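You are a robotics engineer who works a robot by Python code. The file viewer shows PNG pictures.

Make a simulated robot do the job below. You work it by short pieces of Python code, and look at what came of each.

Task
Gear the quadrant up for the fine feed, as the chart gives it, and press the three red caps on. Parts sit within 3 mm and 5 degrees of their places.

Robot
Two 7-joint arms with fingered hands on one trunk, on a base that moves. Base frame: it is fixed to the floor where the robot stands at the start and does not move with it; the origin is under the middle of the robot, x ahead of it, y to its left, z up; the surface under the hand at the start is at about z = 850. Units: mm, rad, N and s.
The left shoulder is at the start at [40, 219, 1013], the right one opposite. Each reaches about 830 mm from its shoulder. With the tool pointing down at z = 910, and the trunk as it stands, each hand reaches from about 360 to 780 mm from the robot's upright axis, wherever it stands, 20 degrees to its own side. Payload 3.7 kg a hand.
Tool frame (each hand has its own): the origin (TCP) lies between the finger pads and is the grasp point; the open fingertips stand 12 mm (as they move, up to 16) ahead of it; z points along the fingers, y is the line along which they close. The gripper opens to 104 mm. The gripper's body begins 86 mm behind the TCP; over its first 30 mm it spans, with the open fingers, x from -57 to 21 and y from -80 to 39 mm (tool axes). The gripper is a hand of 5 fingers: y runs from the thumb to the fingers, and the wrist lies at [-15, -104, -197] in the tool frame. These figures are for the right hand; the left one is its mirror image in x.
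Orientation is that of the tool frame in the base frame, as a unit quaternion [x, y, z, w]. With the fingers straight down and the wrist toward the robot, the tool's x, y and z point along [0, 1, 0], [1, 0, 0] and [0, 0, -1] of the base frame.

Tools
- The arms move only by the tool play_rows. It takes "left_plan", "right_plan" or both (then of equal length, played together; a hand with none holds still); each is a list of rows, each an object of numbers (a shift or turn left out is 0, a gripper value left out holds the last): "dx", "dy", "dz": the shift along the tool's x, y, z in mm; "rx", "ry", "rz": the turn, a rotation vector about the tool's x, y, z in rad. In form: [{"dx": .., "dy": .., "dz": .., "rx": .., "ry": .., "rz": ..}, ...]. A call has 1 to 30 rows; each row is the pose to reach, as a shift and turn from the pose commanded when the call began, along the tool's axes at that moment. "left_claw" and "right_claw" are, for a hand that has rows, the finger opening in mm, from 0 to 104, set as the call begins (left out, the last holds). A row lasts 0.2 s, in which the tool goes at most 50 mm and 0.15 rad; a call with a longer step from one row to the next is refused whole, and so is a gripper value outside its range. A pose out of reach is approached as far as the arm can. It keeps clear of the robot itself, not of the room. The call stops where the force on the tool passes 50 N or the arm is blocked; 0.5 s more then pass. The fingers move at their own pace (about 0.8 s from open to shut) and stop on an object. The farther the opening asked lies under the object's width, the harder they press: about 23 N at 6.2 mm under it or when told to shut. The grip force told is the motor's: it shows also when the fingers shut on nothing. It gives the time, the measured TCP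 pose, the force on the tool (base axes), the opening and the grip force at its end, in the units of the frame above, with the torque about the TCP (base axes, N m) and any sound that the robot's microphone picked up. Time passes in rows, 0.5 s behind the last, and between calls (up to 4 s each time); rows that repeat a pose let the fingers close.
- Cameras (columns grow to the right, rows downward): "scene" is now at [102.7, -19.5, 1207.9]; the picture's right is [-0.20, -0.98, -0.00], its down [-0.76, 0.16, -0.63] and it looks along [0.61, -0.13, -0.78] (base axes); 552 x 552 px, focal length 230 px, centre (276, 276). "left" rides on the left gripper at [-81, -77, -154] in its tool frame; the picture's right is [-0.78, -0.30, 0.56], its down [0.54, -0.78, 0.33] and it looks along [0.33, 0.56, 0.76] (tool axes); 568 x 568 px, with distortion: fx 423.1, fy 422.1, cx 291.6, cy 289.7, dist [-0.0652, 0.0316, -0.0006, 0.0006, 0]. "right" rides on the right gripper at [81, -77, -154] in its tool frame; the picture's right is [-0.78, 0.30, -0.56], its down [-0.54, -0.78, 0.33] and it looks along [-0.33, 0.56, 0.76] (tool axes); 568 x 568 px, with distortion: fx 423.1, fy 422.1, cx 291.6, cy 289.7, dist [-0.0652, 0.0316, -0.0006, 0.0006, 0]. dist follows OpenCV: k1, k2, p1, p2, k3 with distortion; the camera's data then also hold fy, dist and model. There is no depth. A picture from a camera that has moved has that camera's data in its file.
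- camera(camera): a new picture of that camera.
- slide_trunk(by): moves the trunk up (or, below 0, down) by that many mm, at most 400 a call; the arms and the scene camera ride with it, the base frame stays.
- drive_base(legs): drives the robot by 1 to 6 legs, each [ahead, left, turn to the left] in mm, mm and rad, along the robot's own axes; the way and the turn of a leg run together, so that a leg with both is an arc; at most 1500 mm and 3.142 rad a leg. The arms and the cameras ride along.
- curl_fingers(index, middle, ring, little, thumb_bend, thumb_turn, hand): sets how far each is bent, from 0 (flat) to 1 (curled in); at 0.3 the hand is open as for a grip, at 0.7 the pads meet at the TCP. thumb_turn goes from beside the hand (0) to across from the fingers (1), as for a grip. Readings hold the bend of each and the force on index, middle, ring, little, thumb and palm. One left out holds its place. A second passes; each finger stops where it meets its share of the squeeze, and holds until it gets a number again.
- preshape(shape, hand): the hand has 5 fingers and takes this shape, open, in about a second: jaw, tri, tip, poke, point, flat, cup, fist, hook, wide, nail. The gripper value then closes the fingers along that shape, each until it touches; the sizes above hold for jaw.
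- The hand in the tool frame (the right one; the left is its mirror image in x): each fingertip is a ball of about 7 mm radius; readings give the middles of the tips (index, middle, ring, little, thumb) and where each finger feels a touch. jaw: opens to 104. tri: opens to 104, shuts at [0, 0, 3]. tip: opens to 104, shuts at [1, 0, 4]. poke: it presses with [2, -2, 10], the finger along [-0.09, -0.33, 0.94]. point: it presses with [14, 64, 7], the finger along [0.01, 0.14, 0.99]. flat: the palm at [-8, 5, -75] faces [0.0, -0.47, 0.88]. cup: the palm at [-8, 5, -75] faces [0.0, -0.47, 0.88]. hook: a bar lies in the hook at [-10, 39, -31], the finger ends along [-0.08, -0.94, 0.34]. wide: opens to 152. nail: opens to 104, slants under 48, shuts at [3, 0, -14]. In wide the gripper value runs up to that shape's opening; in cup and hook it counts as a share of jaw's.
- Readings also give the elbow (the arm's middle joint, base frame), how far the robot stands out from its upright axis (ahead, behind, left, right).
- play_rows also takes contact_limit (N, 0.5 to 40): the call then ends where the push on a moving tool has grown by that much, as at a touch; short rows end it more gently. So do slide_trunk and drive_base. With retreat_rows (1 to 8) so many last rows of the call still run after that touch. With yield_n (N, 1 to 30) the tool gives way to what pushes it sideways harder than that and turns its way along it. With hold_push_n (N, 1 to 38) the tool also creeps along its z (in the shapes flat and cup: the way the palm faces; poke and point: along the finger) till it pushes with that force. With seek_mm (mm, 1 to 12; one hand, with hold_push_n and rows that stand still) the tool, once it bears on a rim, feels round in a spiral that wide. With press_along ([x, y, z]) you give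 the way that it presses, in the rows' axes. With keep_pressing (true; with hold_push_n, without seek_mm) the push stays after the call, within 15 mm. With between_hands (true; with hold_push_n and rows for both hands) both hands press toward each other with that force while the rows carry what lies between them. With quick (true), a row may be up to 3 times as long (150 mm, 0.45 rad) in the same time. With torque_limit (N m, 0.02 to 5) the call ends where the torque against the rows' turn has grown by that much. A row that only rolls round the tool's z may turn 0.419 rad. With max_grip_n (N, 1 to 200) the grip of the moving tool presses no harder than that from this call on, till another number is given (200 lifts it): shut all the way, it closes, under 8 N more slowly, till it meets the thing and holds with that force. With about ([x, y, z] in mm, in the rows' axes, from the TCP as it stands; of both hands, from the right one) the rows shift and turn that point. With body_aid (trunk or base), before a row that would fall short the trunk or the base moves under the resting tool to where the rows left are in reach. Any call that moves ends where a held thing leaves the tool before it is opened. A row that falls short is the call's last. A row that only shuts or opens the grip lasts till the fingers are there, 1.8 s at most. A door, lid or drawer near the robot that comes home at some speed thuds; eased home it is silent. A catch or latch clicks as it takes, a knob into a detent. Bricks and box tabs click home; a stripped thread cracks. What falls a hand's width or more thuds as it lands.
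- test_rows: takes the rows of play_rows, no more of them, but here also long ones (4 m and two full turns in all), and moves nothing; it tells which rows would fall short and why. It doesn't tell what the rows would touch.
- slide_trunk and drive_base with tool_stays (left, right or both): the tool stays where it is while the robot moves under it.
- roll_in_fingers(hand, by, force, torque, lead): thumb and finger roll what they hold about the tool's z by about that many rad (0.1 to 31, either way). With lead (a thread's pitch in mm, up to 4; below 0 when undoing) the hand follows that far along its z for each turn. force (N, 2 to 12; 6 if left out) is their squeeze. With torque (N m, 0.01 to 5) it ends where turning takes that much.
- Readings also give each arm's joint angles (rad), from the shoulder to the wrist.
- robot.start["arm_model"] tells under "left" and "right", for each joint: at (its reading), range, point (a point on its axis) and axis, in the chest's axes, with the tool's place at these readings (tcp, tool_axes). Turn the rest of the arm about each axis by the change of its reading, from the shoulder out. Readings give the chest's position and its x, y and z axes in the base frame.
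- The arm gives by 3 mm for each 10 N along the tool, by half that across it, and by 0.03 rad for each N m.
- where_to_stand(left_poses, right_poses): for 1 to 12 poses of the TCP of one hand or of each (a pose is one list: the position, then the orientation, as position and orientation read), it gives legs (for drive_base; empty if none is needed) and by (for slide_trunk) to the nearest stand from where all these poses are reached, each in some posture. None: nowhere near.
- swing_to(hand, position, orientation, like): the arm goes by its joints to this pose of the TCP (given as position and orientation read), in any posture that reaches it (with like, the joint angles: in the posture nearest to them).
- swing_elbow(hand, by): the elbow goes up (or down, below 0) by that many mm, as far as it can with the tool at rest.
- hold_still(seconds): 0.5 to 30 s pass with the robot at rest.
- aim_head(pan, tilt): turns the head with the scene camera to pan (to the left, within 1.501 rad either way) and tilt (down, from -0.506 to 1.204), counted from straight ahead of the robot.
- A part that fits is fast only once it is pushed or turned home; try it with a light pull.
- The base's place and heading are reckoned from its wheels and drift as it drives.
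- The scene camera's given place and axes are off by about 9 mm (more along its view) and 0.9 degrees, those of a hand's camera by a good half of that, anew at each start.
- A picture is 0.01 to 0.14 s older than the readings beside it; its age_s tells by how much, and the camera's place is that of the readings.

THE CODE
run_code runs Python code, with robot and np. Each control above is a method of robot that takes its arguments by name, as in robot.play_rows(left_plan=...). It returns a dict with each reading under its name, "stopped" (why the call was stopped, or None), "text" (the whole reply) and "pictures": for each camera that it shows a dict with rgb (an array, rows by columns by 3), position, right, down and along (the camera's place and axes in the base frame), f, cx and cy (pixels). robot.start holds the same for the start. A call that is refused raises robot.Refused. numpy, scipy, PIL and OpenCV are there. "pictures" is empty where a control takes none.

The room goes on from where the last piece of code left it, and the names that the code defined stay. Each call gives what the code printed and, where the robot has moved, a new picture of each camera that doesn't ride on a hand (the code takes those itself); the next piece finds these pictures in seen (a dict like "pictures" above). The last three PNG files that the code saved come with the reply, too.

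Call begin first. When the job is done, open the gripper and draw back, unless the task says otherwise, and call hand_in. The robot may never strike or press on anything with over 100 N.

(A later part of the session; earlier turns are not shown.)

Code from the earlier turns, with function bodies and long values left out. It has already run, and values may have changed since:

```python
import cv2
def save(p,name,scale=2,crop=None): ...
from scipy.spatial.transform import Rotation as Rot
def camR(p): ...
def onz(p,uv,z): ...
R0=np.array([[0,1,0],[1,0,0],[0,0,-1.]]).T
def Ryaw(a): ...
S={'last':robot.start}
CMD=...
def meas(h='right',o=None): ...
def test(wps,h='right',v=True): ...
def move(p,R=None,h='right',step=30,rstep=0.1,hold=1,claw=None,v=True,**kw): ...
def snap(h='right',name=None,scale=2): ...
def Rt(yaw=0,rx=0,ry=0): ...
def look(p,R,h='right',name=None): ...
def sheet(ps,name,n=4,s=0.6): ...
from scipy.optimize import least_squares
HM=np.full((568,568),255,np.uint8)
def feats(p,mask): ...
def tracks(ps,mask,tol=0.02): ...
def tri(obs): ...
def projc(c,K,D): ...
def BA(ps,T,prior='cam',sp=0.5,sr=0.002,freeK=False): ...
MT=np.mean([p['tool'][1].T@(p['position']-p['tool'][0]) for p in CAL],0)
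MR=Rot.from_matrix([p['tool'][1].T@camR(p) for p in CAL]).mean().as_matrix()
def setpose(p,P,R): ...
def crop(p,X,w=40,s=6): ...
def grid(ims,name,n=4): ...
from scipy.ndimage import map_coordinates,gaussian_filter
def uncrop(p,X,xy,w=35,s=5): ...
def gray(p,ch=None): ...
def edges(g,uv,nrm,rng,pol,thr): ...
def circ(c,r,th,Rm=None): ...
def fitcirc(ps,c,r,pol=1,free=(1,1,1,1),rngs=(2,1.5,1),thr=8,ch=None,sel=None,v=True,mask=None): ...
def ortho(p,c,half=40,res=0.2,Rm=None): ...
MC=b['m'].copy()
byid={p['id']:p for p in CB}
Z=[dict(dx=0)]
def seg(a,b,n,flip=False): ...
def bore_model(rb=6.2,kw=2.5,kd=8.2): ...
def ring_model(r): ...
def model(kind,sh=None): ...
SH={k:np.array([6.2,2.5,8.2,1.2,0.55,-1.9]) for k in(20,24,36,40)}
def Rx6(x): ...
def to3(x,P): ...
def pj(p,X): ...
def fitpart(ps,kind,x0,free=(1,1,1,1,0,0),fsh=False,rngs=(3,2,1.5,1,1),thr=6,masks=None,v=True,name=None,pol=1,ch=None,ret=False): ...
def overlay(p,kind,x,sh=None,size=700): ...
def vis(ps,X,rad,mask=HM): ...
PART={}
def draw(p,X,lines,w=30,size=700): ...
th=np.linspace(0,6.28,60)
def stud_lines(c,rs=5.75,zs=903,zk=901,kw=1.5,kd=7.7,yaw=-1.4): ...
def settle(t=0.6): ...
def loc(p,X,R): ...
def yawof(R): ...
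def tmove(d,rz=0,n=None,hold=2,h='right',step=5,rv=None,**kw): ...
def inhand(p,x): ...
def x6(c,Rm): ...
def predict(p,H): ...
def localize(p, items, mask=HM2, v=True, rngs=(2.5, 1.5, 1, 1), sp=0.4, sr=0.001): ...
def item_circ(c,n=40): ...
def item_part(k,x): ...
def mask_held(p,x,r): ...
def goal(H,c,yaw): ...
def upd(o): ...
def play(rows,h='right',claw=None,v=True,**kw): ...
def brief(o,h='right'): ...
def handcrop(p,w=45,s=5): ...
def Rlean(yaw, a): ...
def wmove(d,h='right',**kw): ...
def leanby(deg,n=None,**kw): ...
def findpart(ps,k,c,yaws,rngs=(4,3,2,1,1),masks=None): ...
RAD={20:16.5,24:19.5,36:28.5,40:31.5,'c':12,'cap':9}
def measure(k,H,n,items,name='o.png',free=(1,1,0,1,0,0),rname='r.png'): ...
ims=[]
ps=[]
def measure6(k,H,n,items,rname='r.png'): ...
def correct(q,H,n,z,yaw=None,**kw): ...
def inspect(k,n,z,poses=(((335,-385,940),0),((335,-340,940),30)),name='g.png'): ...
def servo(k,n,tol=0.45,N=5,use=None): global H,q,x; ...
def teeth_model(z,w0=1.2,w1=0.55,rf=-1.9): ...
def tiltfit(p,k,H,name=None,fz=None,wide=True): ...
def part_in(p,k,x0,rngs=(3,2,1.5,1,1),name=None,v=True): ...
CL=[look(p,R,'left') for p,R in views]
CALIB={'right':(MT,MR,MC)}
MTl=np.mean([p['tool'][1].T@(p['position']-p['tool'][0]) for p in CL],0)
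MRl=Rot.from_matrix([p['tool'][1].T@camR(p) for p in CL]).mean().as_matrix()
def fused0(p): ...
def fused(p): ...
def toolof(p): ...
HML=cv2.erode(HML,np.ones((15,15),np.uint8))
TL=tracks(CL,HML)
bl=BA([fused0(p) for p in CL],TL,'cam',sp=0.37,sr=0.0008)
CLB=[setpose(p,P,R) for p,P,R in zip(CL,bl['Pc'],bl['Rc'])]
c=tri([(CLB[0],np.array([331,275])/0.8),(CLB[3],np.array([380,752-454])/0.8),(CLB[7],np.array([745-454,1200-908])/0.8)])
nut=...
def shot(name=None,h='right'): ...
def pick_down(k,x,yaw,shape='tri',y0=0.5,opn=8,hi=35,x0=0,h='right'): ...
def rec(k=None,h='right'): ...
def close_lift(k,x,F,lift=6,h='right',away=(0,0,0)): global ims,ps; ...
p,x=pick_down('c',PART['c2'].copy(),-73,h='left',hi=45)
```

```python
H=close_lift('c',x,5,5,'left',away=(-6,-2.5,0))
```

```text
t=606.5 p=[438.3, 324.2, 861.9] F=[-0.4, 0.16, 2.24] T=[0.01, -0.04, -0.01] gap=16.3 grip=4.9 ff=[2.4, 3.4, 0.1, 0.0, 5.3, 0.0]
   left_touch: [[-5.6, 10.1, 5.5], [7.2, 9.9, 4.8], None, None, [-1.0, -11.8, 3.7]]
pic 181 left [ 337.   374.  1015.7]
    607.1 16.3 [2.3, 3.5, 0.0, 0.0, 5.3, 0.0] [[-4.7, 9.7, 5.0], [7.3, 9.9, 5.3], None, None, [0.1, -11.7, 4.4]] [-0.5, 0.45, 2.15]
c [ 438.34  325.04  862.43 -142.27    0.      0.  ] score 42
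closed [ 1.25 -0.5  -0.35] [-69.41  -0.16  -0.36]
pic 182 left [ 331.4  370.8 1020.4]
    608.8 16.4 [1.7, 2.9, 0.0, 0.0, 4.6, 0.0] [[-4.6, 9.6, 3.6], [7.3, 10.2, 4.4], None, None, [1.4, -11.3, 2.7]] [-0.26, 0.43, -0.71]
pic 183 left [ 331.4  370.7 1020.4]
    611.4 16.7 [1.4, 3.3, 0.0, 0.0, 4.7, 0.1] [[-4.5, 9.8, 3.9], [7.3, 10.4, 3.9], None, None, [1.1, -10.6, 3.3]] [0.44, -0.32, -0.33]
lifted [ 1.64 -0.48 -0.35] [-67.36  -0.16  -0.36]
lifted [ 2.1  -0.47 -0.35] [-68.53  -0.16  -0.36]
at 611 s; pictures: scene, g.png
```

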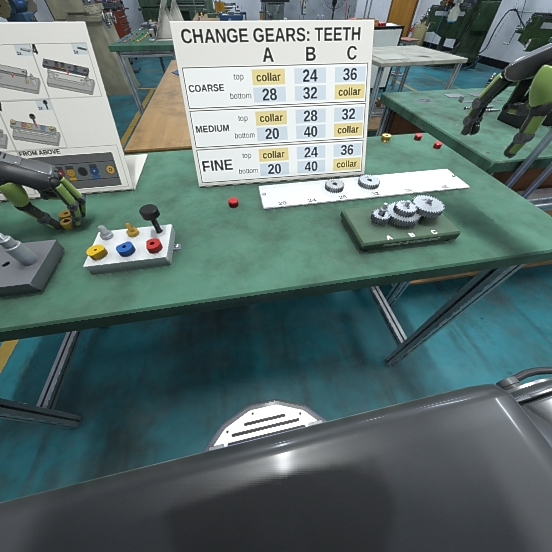

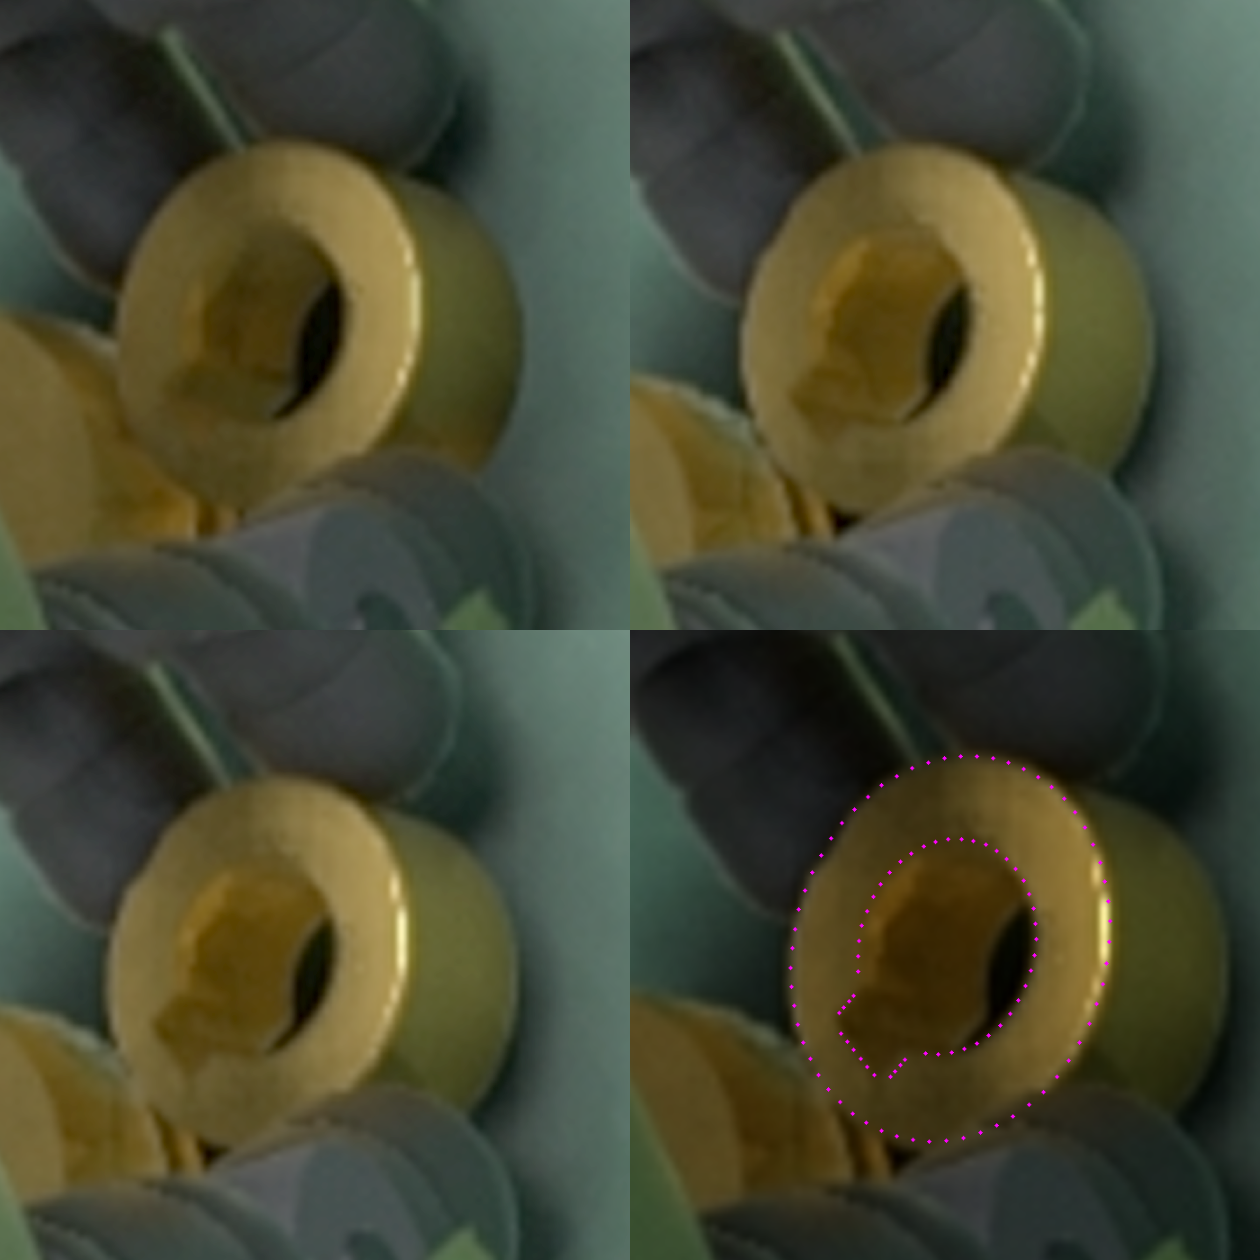

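```python
CMD['left']=meas('left')
o=test([((432,285,868),Ryaw(-73)),((460,235,868),Ryaw(-73)),((460,235,868),Ryaw(20))],'left');assert 'every row' in o['text']
ims=[];ps=[]
move((432,285,868.5),Ryaw(-73),'left',step=10,hold=0,v=False,contact_limit=4)
o=move((460,235,868.5),Ryaw(-50),'left',step=12,hold=0,v=False,contact_limit=4)
o=move((460,235,868.5),Ryaw(20),'left',step=12,rstep=0.1,hold=1,v=False,contact_limit=4);rec('c','left')
o=tmove((0,0,9),h='left',step=1,hold=0,contact_limit=1.5)
o=play(Z*4,'left',claw=38,v=False)
wmove((0,0,25),'left',step=10,v=False)
p=shot('l.png','left');x=findpart([p],'c',np.r_[meas('left')[0][:2]+[-0.7,2],862.4],range(-70,-29,10));ims.append(cv2.resize(overlay(p,'c',x),(630,630)))
grid(ims,'g.png',2)
```

```text
every row is in reach
left fingertips at the last pose, as now bent (base frame): [[475.0, 232.0, 864.0], [469.0, 249.0, 864.0], [446.0, 258.0, 932.0], [440.0, 268.0, 937.0], [442.0, 231.0, 865.0]]
pic 184 left [ 414.7  133.2 1022.2]
    620.3 14.5 [1.1, 3.6, 0.0, 0.0, 4.7, 0.1] [[-5.1, 8.9, 3.7], [6.8, 9.9, 3.2], None, None, [1.1, -10.7, 3.1]] [0.14, 0.17, -0.01]
t=622.7 p=[460.4, 234.9, 862.9] F=[-0.2, 0.3, 0.3] T=[-0.02, 0.03, 0.01] gap=15.5 grip=5.4 ff=[1.6, 3.2, 0.0, 0.0, 4.7, 0.1]
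   left_touch: [[-5.3, 9.3, 3.6], [6.8, 10.5, 4.5], None, None, [1.4, -11.3, 2.6]]
   stopped in row 9 (left hand): the force on the tool changed by as much as was asked; the commanded pose now lies on the row's line, as far along as the tool got
pic 185 left [ 414.6  132.8 1041.5]
c (array([458.82, 236.37, 862.4 , -46.59,   0.  ,   0.  ]), np.float64(41.794319141925584))
at 626 s; pictures: scene, l.png, g.png
```

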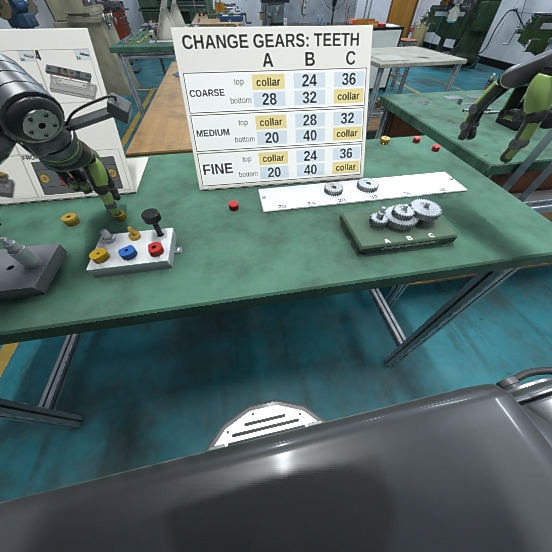

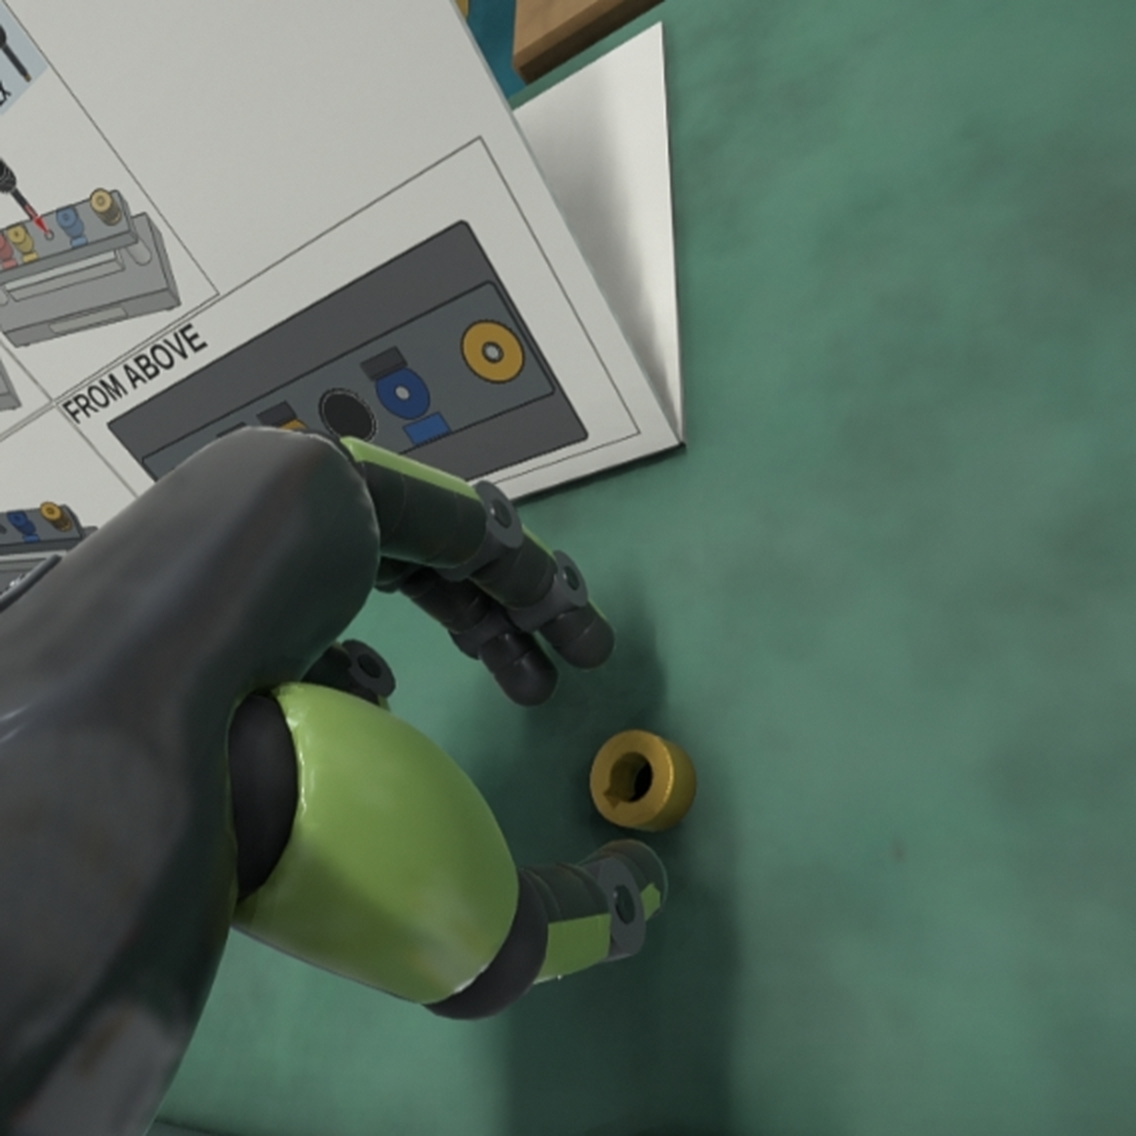

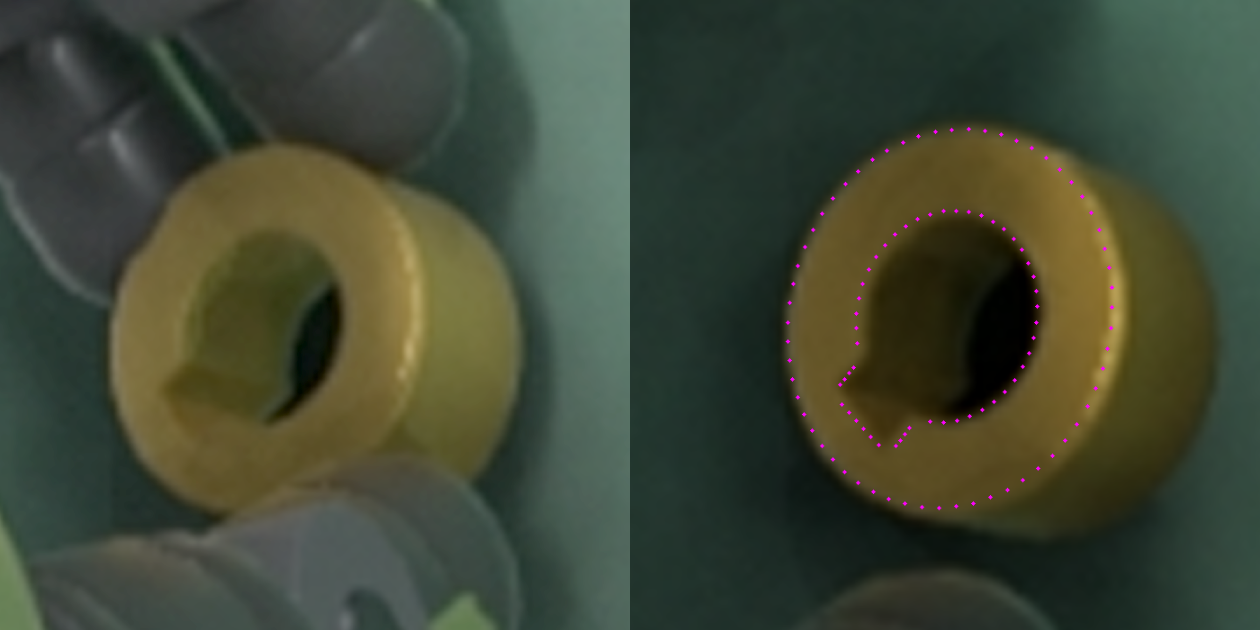

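```python
p,x=pick_down('c',x,-62,h='left',hi=30,x0=-0.3)
H=close_lift('c',x,5,6,'left')
ims=[];ps=[]
for wp,a in [((455,150,868.5),-55),((445,65,868.5),-45),((385,15,868.5),-35),((340,-100,868.5),0)]:
    o=move(wp,Ryaw(a),'left',step=15,rstep=0.1,hold=0,v=False,contact_limit=4)
    print(o['left_finger forces'],o['left_finger_gap'])
    assert not o['stopped'] and o['left_finger_gap']>10
rec('c','left')
o=tmove((0,0,9),h='left',step=1,hold=0,contact_limit=1.5)
o=play(Z*4,'left',claw=38,v=False)
wmove((0,0,25),'left',step=10,v=False)
p=shot('l.png','left');x=findpart([p],'c',np.r_[meas('left')[0][:2],862.4],range(-10,41,10));PART['c2']=x
```

```text
pic 186 left [ 351.7  267.2 1033.4]
c [459.61 236.78 862.4  -53.13   0.     0.  ] score 63
in tool [ 1.25  0.3  18.12]
pic 187 left [ 353.2  267.3 1018.5]
in tool [0.3  0.68 2.88]
t=636.5 p=[459.8, 237.1, 860.8] F=[0.7, 0.9, 1.2] T=[-0.05, -0.01, 0.02] gap=34.0 grip=0.1 ff=[0.7, 0.1, 0.1, 0.0, 0.0, 0.0]
   left_touch: [[-12.8, 24.5, 12.1], None, None, None, None]
   stopped in row 8 (left hand): the force on the tool changed by as much as was asked; the commanded pose now lies on the row's line, as far along as the tool got
pic 188 left [ 351.5  268.3 1016. ]
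c [459.31 237.11 862.4  -53.2    0.     0.  ] score 60
in tool [-0.02  0.18 -0.57]
t=640.0 p=[458.9, 237.0, 861.5] F=[0.64, 0.77, 2.33] T=[0.04, 0.03, -0.01] gap=17.4 grip=4.8 ff=[1.8, 3.4, 0.0, 0.0, 7.0, 0.0]
   left_touch: [[-6.1, 8.8, 4.1], [6.2, 8.8, 4.2], None, None, [-2.1, -13.6, 6.1]]
pic 189 left [ 351.1  267.4 1015.7]
    640.6 17.4 [1.9, 3.3, 0.1, 0.1, 7.0, 0.0] [[-6.1, 9.1, 4.0], [5.8, 9.4, 4.3], None, None, [-1.0, -14.2, 6.4]] [0.65, 0.79, 2.1]
c [458.5  237.77 862.4  -51.87   0.     0.  ] score 54
closed [ 0.13 -0.81 -0.28] [ 9.96 -0.04 -0.01]
pic 190 left [ 350.9  267.8 1020.5]
    642.1 17.3 [2.1, 3.3, 0.0, 0.0, 5.1, 0.0] [[-6.4, 10.4, 2.9], [6.2, 8.6, 4.1], None, None, [-1.2, -10.9, 2.9]] [-0.06, 0.4, 0.03]
pic 191 left [ 350.9  267.8 1020.5]
    644.7 17.1 [1.9, 2.7, 0.0, 0.0, 4.7, 0.1] [[-5.7, 10.5, 4.2], [5.4, 9.5, 4.2], None, None, [-0.1, -11.5, 3.0]] [-0.01, 0.05, -0.72]
lifted [-0.12 -0.64 -0.28] [ 9.68 -0.04 -0.01]
lifted [ 0.62 -0.38 -0.28] [ 6.55 -0.04 -0.01]
[1.8, 2.7, 0.0, 0.0, 4.5, 0.0] 16.4
[1.8, 3.2, 0.1, 0.0, 4.6, 0.1] 16.5
[1.6, 3.3, 0.1, 0.0, 4.6, 0.0] 15.7
[2.4, 2.7, 0.1, 0.0, 5.0, 0.0] 15.8
pic 192 left [ 262.7 -179.3 1022.7]
    662.4 16.4 [2.3, 2.7, 0.0, 0.1, 4.8, 0.0] [[-5.5, 9.4, 4.1], [6.5, 9.4, 3.3], None, None, [-1.0, -11.6, 2.7]] [-0.22, 0.01, -0.26]
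t=664.8 p=[341.1, -100.0, 862.8] F=[0.3, -0.8, 0.7] T=[0.01, 0.0, 0.03] gap=17.3 grip=4.4 ff=[2.0, 3.3, 0.0, 0.0, 5.0, 0.1]
   left_touch: [[-7.1, 9.2, 3.7], [5.6, 8.6, 3.4], None, None, [-0.1, -12.5, 2.6]]
   stopped in row 9 (left hand): the force on the tool changed by as much as was asked; the commanded pose now lies on the row's line, as far along as the tool got
pic 193 left [ 263.2 -181.  1041. ]
c (array([ 339.33,  -99.67,  862.4 , -337.01,    0.  ,    0.  ]), np.float64(37.152121827974085))
at 669 s; pictures: scene, g.png, l.png
```

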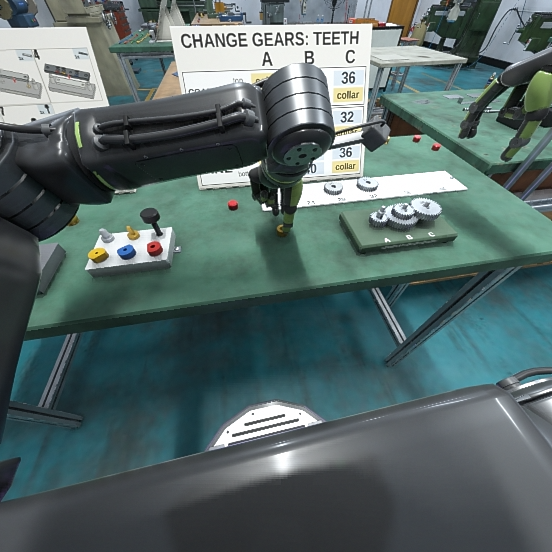

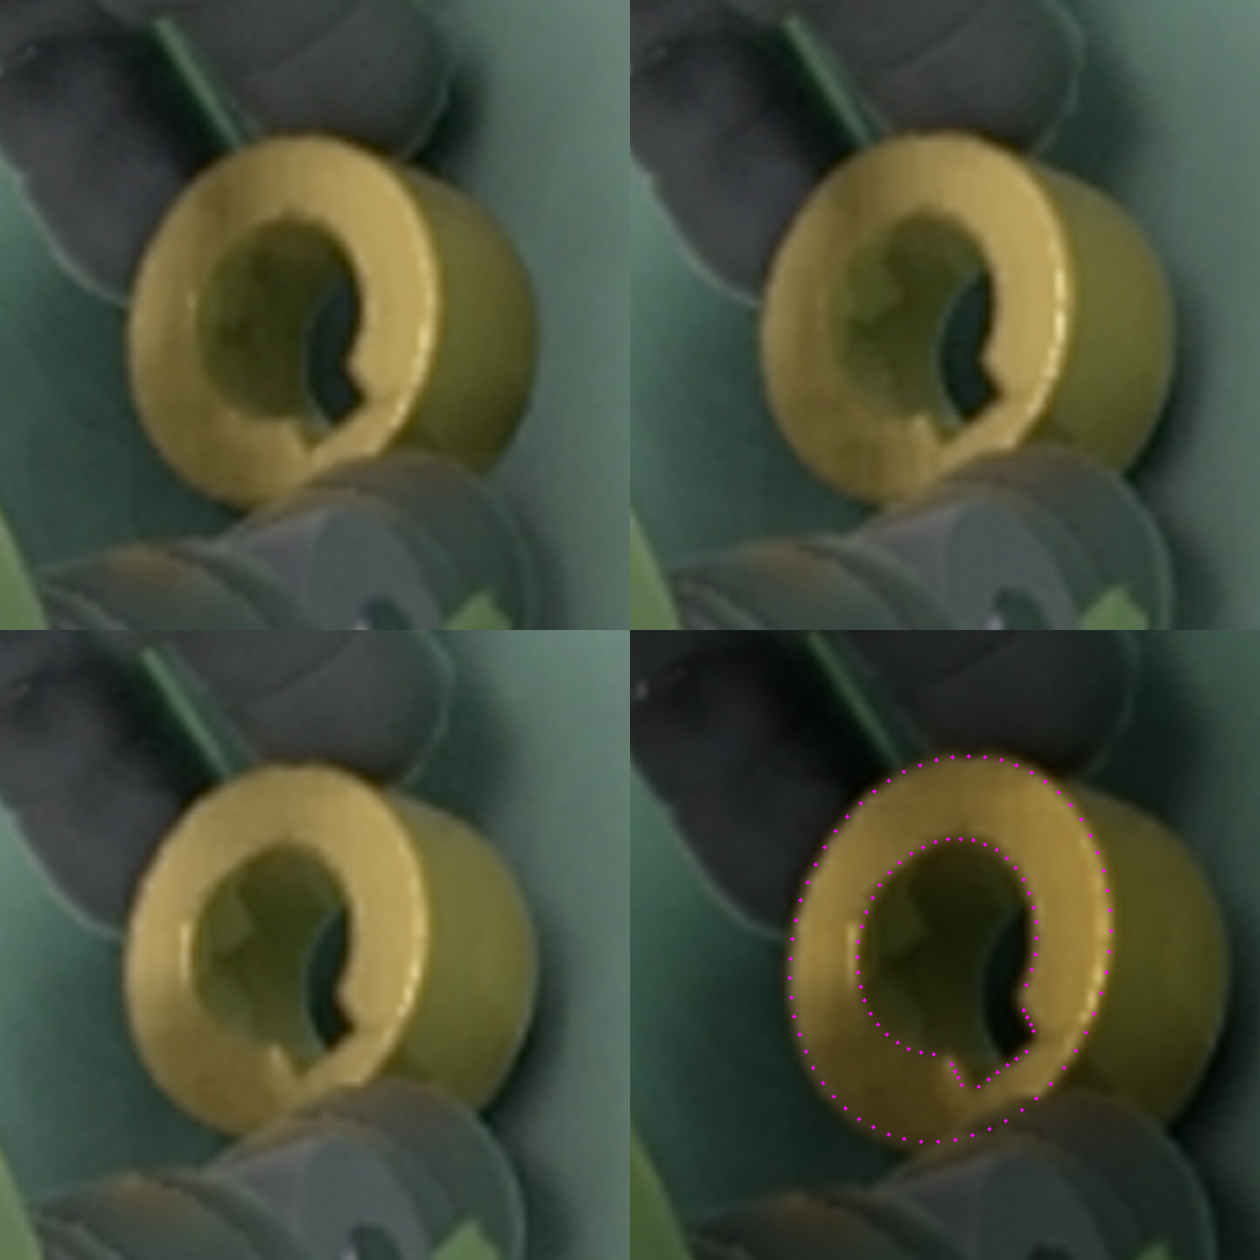

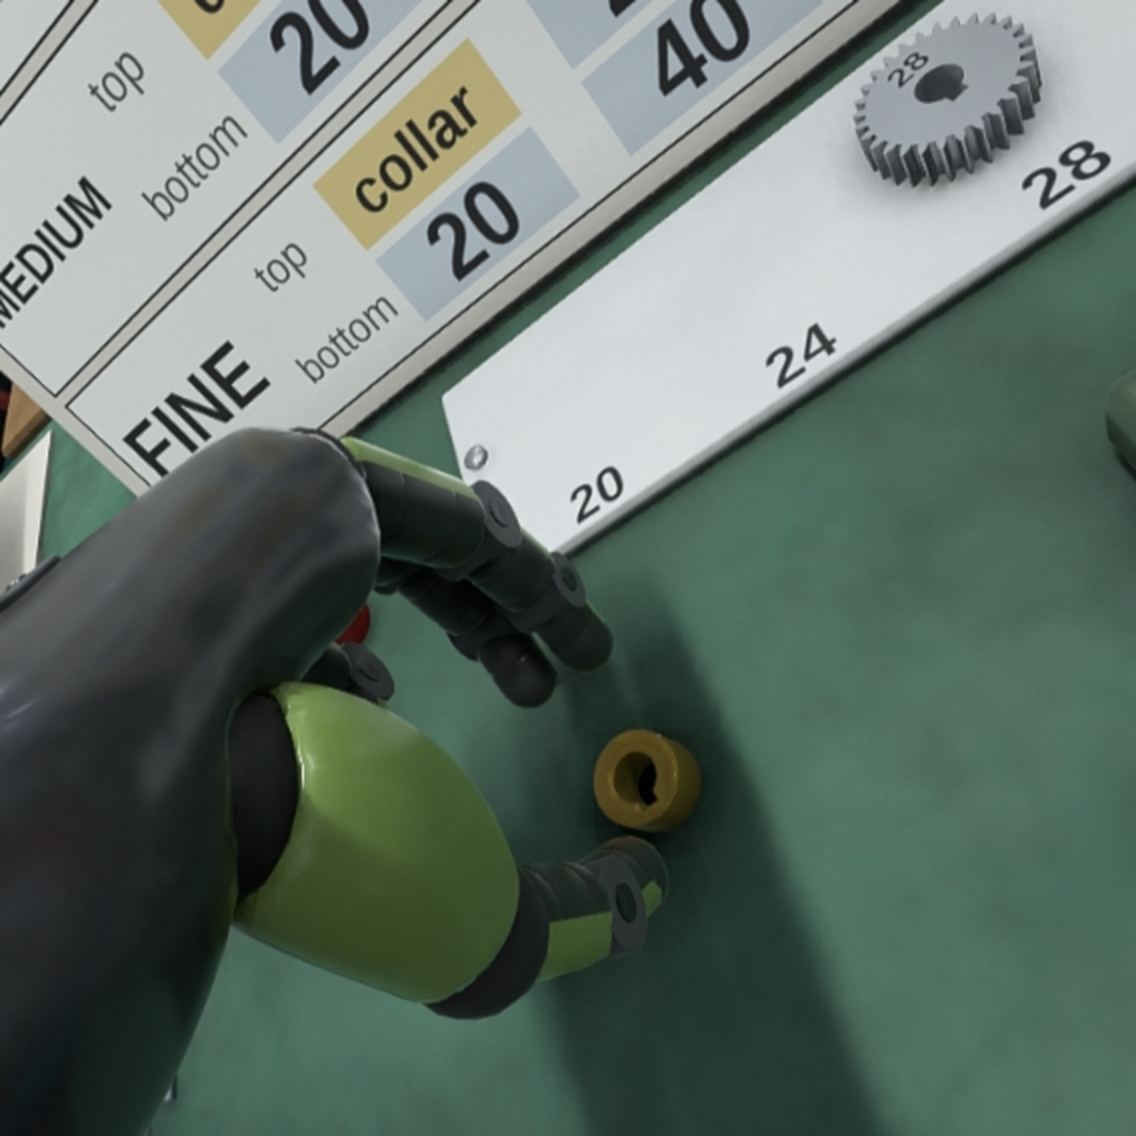

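```python
pa=fused(look((415,10,915),Ryaw(-10),'left'));pb=fused(look((420,-10,900),Ryaw(-50),'left'))
grid([draw(pa,(443,-7,858),[circ((443.3,-7,862.1),9,th),circ((443.3,-7,850.4),9,th)],35),draw(pb,(443,-7,858),[circ((443.3,-7,862.1),9,th),circ((443.3,-7,850.4),9,th)],35),
      draw(byid[15],(443,-7,858),[circ((443.3,-7,862.1),9,th),circ((443.3,-7,850.4),9,th)],35),draw(byid[16],(443,-7,858),[circ((443.3,-7,862.1),9,th),circ((443.3,-7,850.4),9,th)],35)],'g.png',2)
```

```text
pic 194 left [ 323.   -53.8 1068.4]
pic 195 left [ 308.    -3.4 1054.1]
at 674 s; pictures: scene, g.png
```

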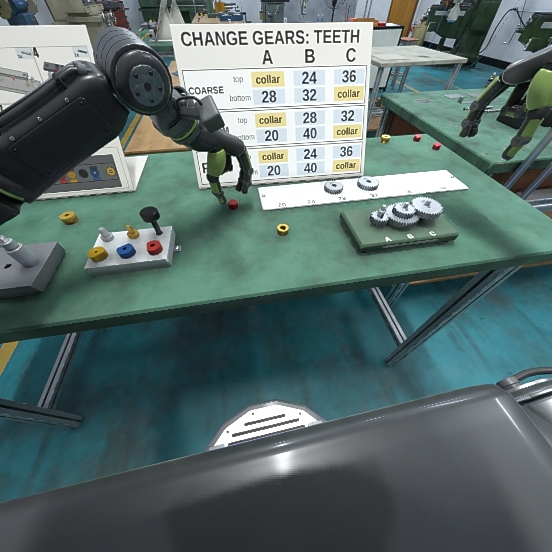

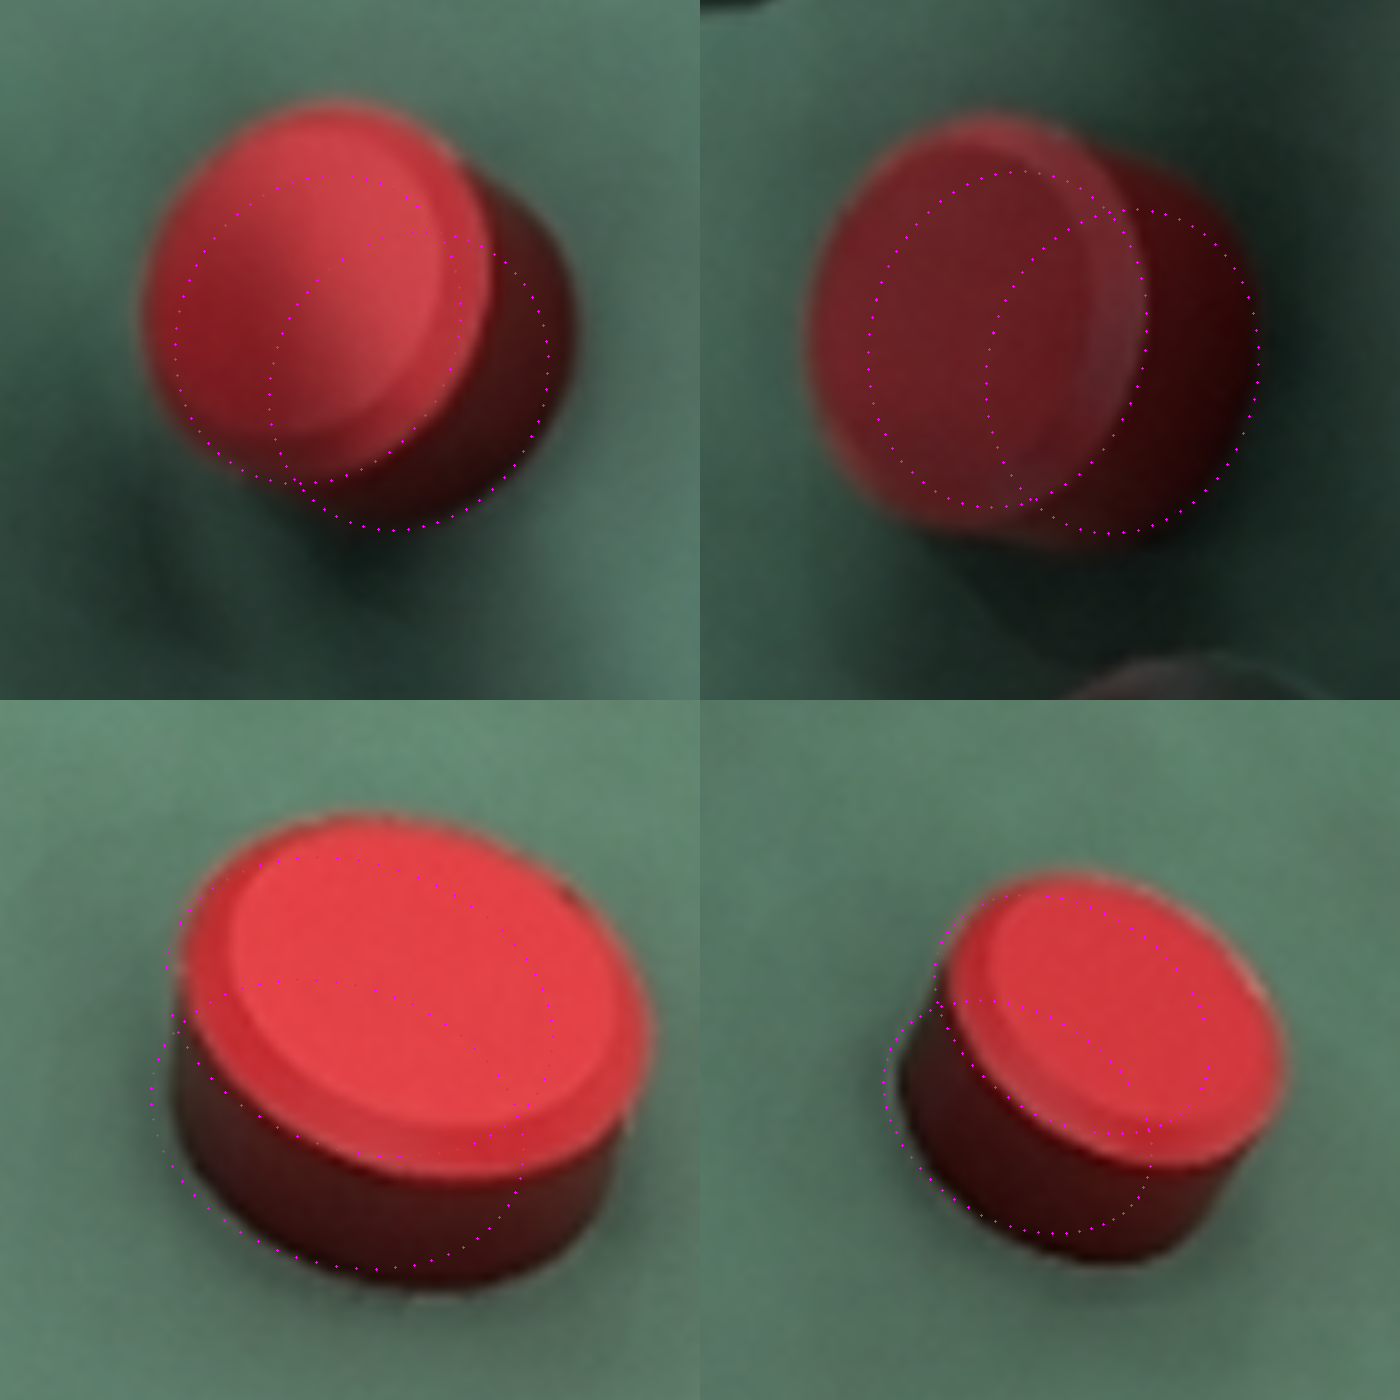

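```python
from scipy.spatial import ConvexHull
CS=np.array([11.,14.,2.,2.])  # R, height, chamfer dz, chamfer dr ; pose refers to the centre of the top face
def cap_pts(x,cs,n=90):
    t=np.linspace(0,2*np.pi,n,endpoint=False);R,h,cz,cr=cs
    P=np.vstack([np.c_[r*np.cos(t),r*np.sin(t),np.full(n,z)] for r,z in((R,-h),(R,-cz),(R-cr,0))])
    return P
def redness(p):
    im=p['rgb'].astype(float)
    return gaussian_filter((im[...,0]-im[...,1])/(im[...,0]+im[...,1]+20)*200,0.6)
def fitcap(ps,x0,free=(1,1,0,0,0,0),fsh=False,rngs=(6,4,2.5,1.5,1.5),name=None,v=True,masks=None):
    x=np.array(x0,float);fr=np.array(free,bool);nf=fr.sum();cs=CS.copy();gs=[redness(p) for p in ps]
    W=lambda x,P:P@Rx6(x).T+x[:3]
    for rng in rngs:
        O=[]
        for j,(p,g) in enumerate(zip(ps,gs)):
            uv=pj(p,W(x,cap_pts(x,cs)));hv=ConvexHull(uv).vertices
            a=hv;b_=np.roll(hv,-1);I=[];J=[];T=[]
            for i,k in zip(a,b_):
                m=max(1,int(round(np.linalg.norm(uv[i]-uv[k])/1.5)))
                for s in range(m):I.append(i);J.append(k);T.append((s+0.5)/m)
            I=np.array(I);J=np.array(J);T=np.array(T)[:,None];u=uv[I]*(1-T)+uv[J]*T;tg=uv[J]-uv[I]
            n=np.c_[tg[:,1],-tg[:,0]];n/=np.linalg.norm(n,axis=1)[:,None];n*=np.sign(np.sum(n*(u-uv.mean(0)),1))[:,None]
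            e,ok,mx=edges(g,u,n,rng,1,8)
            if masks is not None: ok&=masks[j][u[:,1].astype(int),u[:,0].astype(int)]>0
            O.append((p,I[ok],J[ok],T[ok],e[ok],n[ok]))
        def f(y):
            z=x.copy();z[fr]=y[:nf];X=W(z,cap_pts(z,y[nf:] if fsh else cs));r=[]
            for p,I,J,T,e,n in O:
                uv=pj(p,X);r.append(np.sum((uv[I]*(1-T)+uv[J]*T-e)*n,1))
            r=np.concatenate(r)
            return np.r_[r,(y[nf+2:]-2)*2] if fsh else r
        s=least_squares(f,np.r_[x[fr],cs] if fsh else x[fr],loss='cauchy',f_scale=0.3);x[fr]=s.x[:nf]
        if fsh:cs=s.x[nf:]
    if v:print('cap',x,cs if fsh else '','n',len(s.fun),'mad',np.median(np.abs(s.fun)).round(3))
    if name: grid([draw(p,x[:3]-[0,0,7],[W(x,cap_pts(x,cs))],40) for p in ps[:4]],name,min(2,len(ps)))
    return (x,cs) if fsh else x
x,cs=fitcap([byid[i] for i in(6,7,8,13,15,16)],np.r_[444.5,-9,864.5,0,0,0],free=(1,1,1,0,0,0),fsh=True)
x2,cs2=fitcap([pa,pb],np.r_[445.5,-7,864.5,0,0,0],free=(1,1,1,0,0,0),fsh=True,name='g.png')
```

```text
cap [445.53  -8.33 865.85   0.     0.     0.  ] [10.68 14.09  1.94  2.06] n 615 mad 0.105
cap [446.19  -7.57 863.29   0.     0.     0.  ] [11.12 13.91  2.    2.  ] n 212 mad 0.284
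at 674 s; pictures: g.png
```

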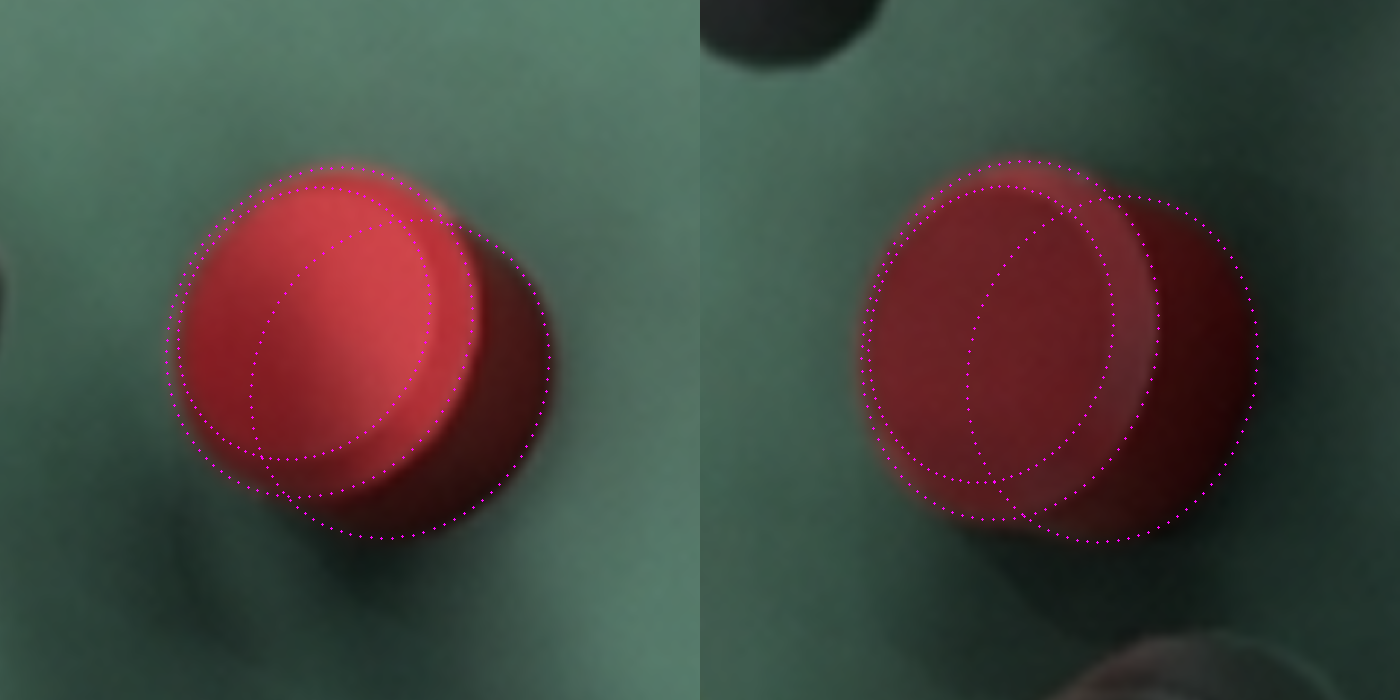

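```python
CS=np.array([10.95,14.,2.,2.]);RAD['cap']=11;SH['cap']=np.array([9.])
_part_in=part_in
def part_in(p,k,x0,rngs=(3,2,1.5,1,1),name=None,v=True):
    if k!='cap': return _part_in(p,k,x0,rngs,name,v)
    x=fitcap([p],x0,v=v,name=name);return x,inhand(p,x)
x=np.r_[445.8,-7.6,864.5,0,0,0]
p,x=pick_down('cap',x,-30,h='left',hi=30,x0=-0.3)
H=close_lift('cap',x,5,6,'left')
```

```text
pic 196 left [ 337.2  -39.9 1033.4]
cap [446.04  -7.4  864.5    0.     0.     0.  ]  n 87 mad 0.408
in tool [ 1.4  -0.24 16.76]
pic 197 left [ 335.7  -36.2 1018.7]
in tool [-0.63  3.06  2.03]
pic 198 left [ 338.2  -36.9 1018.3]
in tool [-0.86  0.98  1.31]
t=683.4 p=[446.6, -7.3, 862.9] F=[-0.1, 0.3, 0.2] T=[0.01, -0.01, 0.01] gap=29.1 grip=0.1 ff=[0.0, 0.0, 0.1, 0.0, 0.7, 0.0]
   left_touch: [None, None, None, None, [-4.6, -25.8, 12.3]]
   stopped in row 9 (left hand): the force on the tool changed by as much as was asked; the commanded pose now lies on the row's line, as far along as the tool got
pic 199 left [ 338.4  -37.9 1014.5]
cap [446.91  -8.55 864.5    0.     0.     0.  ]  n 77 mad 0.314
in tool [-1.17  0.87 -2.03]
t=687.4 p=[446.6, -7.1, 863.2] F=[-0.11, -0.07, 2.24] T=[0.02, 0.0, -0.01] gap=12.8 grip=5.3 ff=[3.5, 1.8, 0.0, 0.1, 4.7, 0.0]
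   left_touch: [[-7.4, 9.9, 4.9], [4.2, 8.2, 3.8], None, None, [-1.1, -10.7, 2.9]]
pic 200 left [ 338.3  -37.6 1014.7]
    688.0 12.7 [4.3, 1.6, 0.0, 0.1, 5.9, 0.0] [[-7.0, 8.7, 3.7], [5.0, 6.9, 4.5], None, None, [-2.1, -12.3, 3.8]] [0.12, -0.35, 0.93]
cap [445.88  -8.07 864.5    0.     0.     0.  ]  n 80 mad 0.474
closed [-1.49 -0.09 -1.83] [30.02 -0.37  0.31]
pic 201 left [ 338.   -36.6 1018.7]
    689.6 13.2 [4.1, 2.0, 0.0, 0.0, 5.5, 0.0] [[-7.8, 9.0, 3.3], [4.4, 7.2, 4.0], None, None, [-1.4, -11.3, 3.0]] [-0.06, -0.04, 0.25]
pic 202 left [ 338.   -36.7 1018.7]
    692.2 13.2 [4.2, 1.9, 0.0, 0.0, 5.4, 0.0] [[-7.0, 8.6, 4.5], [4.8, 6.5, 4.6], None, None, [-1.3, -11.1, 3.1]] [0.23, 0.13, -0.31]
lifted [-1.92 -0.85 -1.83] [30.02 -0.37  0.31]
lifted [-1.9  -0.78 -1.83] [30.02 -0.37  0.31]
at 692 s; pictures: scene, g.png
```

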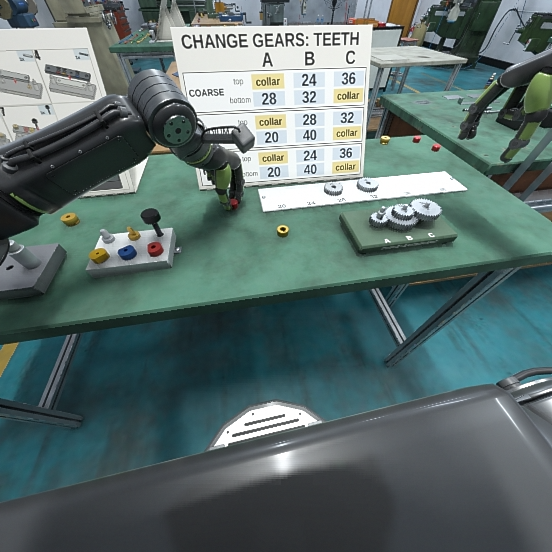

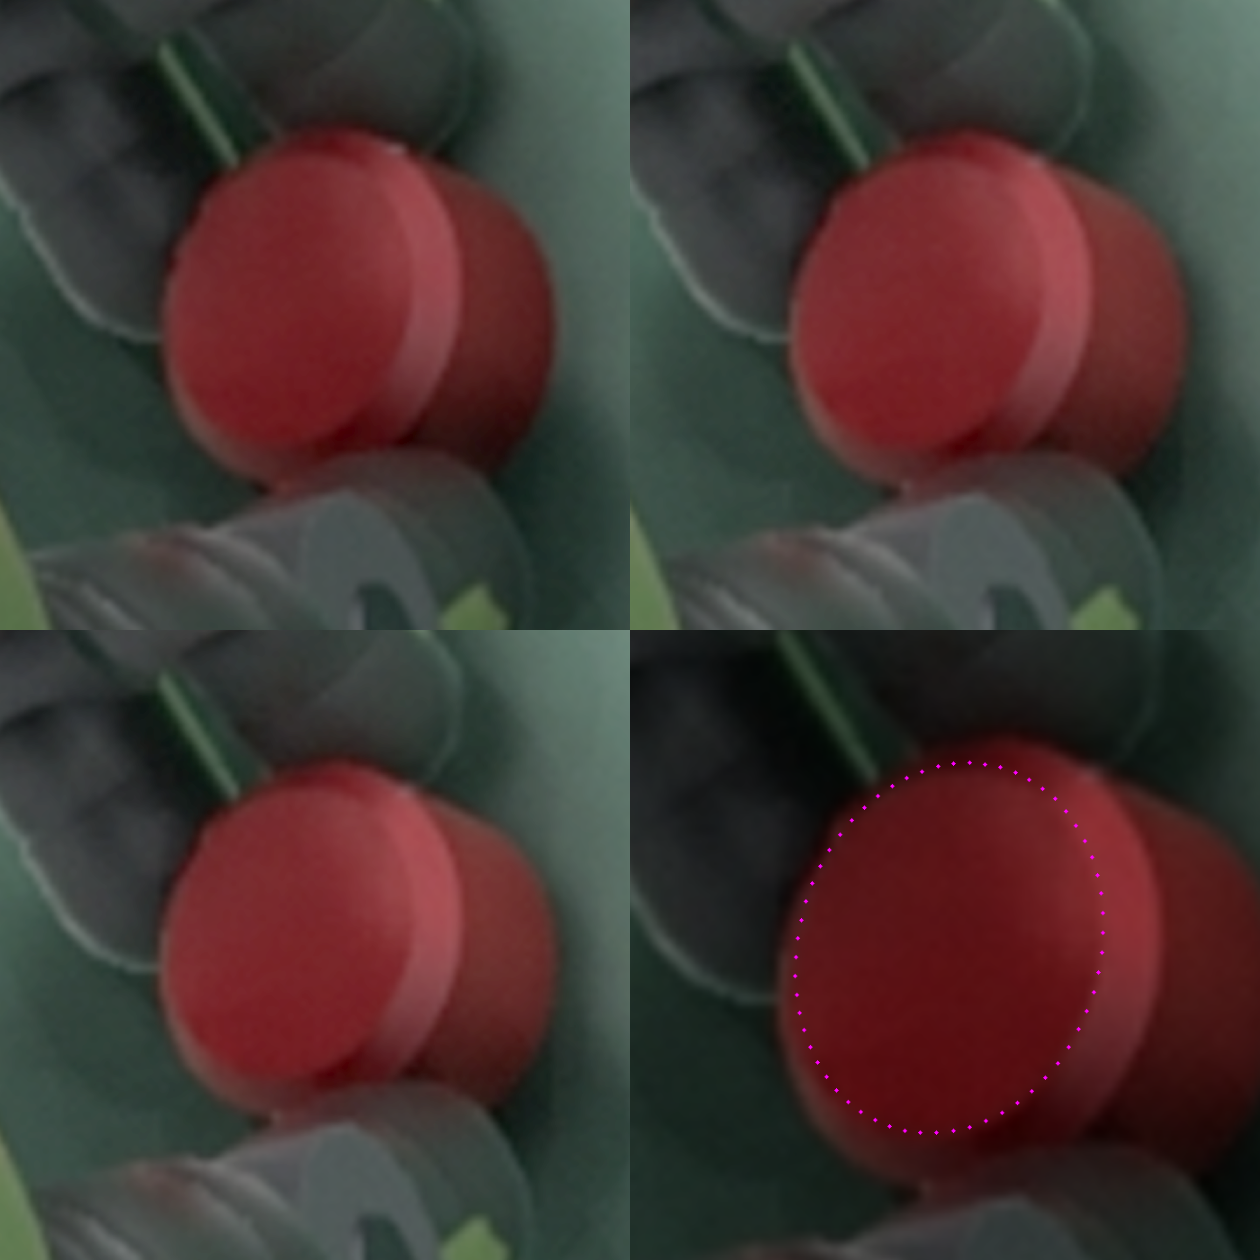

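```python
CMD['left']=meas('left')
wps=[((380,-15,868.5),-30),((285,-30,868.5),-25),((270,-110,868.5),-15)]
o=test([(p,Ryaw(a)) for p,a in wps],'left');assert 'every row' in o['text']
for wp,a in wps:
    o=move(wp,Ryaw(a),'left',step=15,rstep=0.1,hold=0,v=False,contact_limit=4)
    assert not o['stopped'] and o['left_finger_gap']>8
o=tmove((0,0,9),h='left',step=1,hold=0,contact_limit=1.5)
o=play(Z*4,'left',claw=38,v=False)
wmove((0,0,30),'left',step=10,v=False)
p=shot('l.png','left');PART['cap1']=fitcap([p],np.r_[meas('left')[0][:2]+[-1,-1.5],864.5,0,0,0])
move((280,-60,1000),Ryaw(-15),'left',v=False)
move((280,280,1030),R0,'left',v=False)
```

```text
every row is in reach
left fingertips at the last pose, as now bent (base frame): [[281.0, -122.0, 866.0], [284.0, -105.0, 866.0], [271.0, -85.0, 934.0], [273.0, -73.0, 939.0], [253.0, -106.0, 867.0]]
t=705.6 p=[269.4, -108.5, 863.1] F=[0.3, 0.2, 0.7] T=[0.01, -0.01, 0.0] gap=13.1 grip=5.0 ff=[4.3, 1.9, 0.1, 0.1, 5.5, 0.0]
   left_touch: [[-6.8, 9.1, 4.6], [4.8, 6.4, 3.7], None, None, [-0.3, -11.9, 3.1]]
   stopped in row 9 (left hand): the force on the tool changed by as much as was asked; the commanded pose now lies on the row's line, as far along as the tool got
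pic 203 left [ 172.6 -167.5 1046.9]
cap [ 266.55 -110.36  864.5     0.      0.      0.  ]  n 89 mad 0.287
at 715 s; pictures: scene, l.png
```

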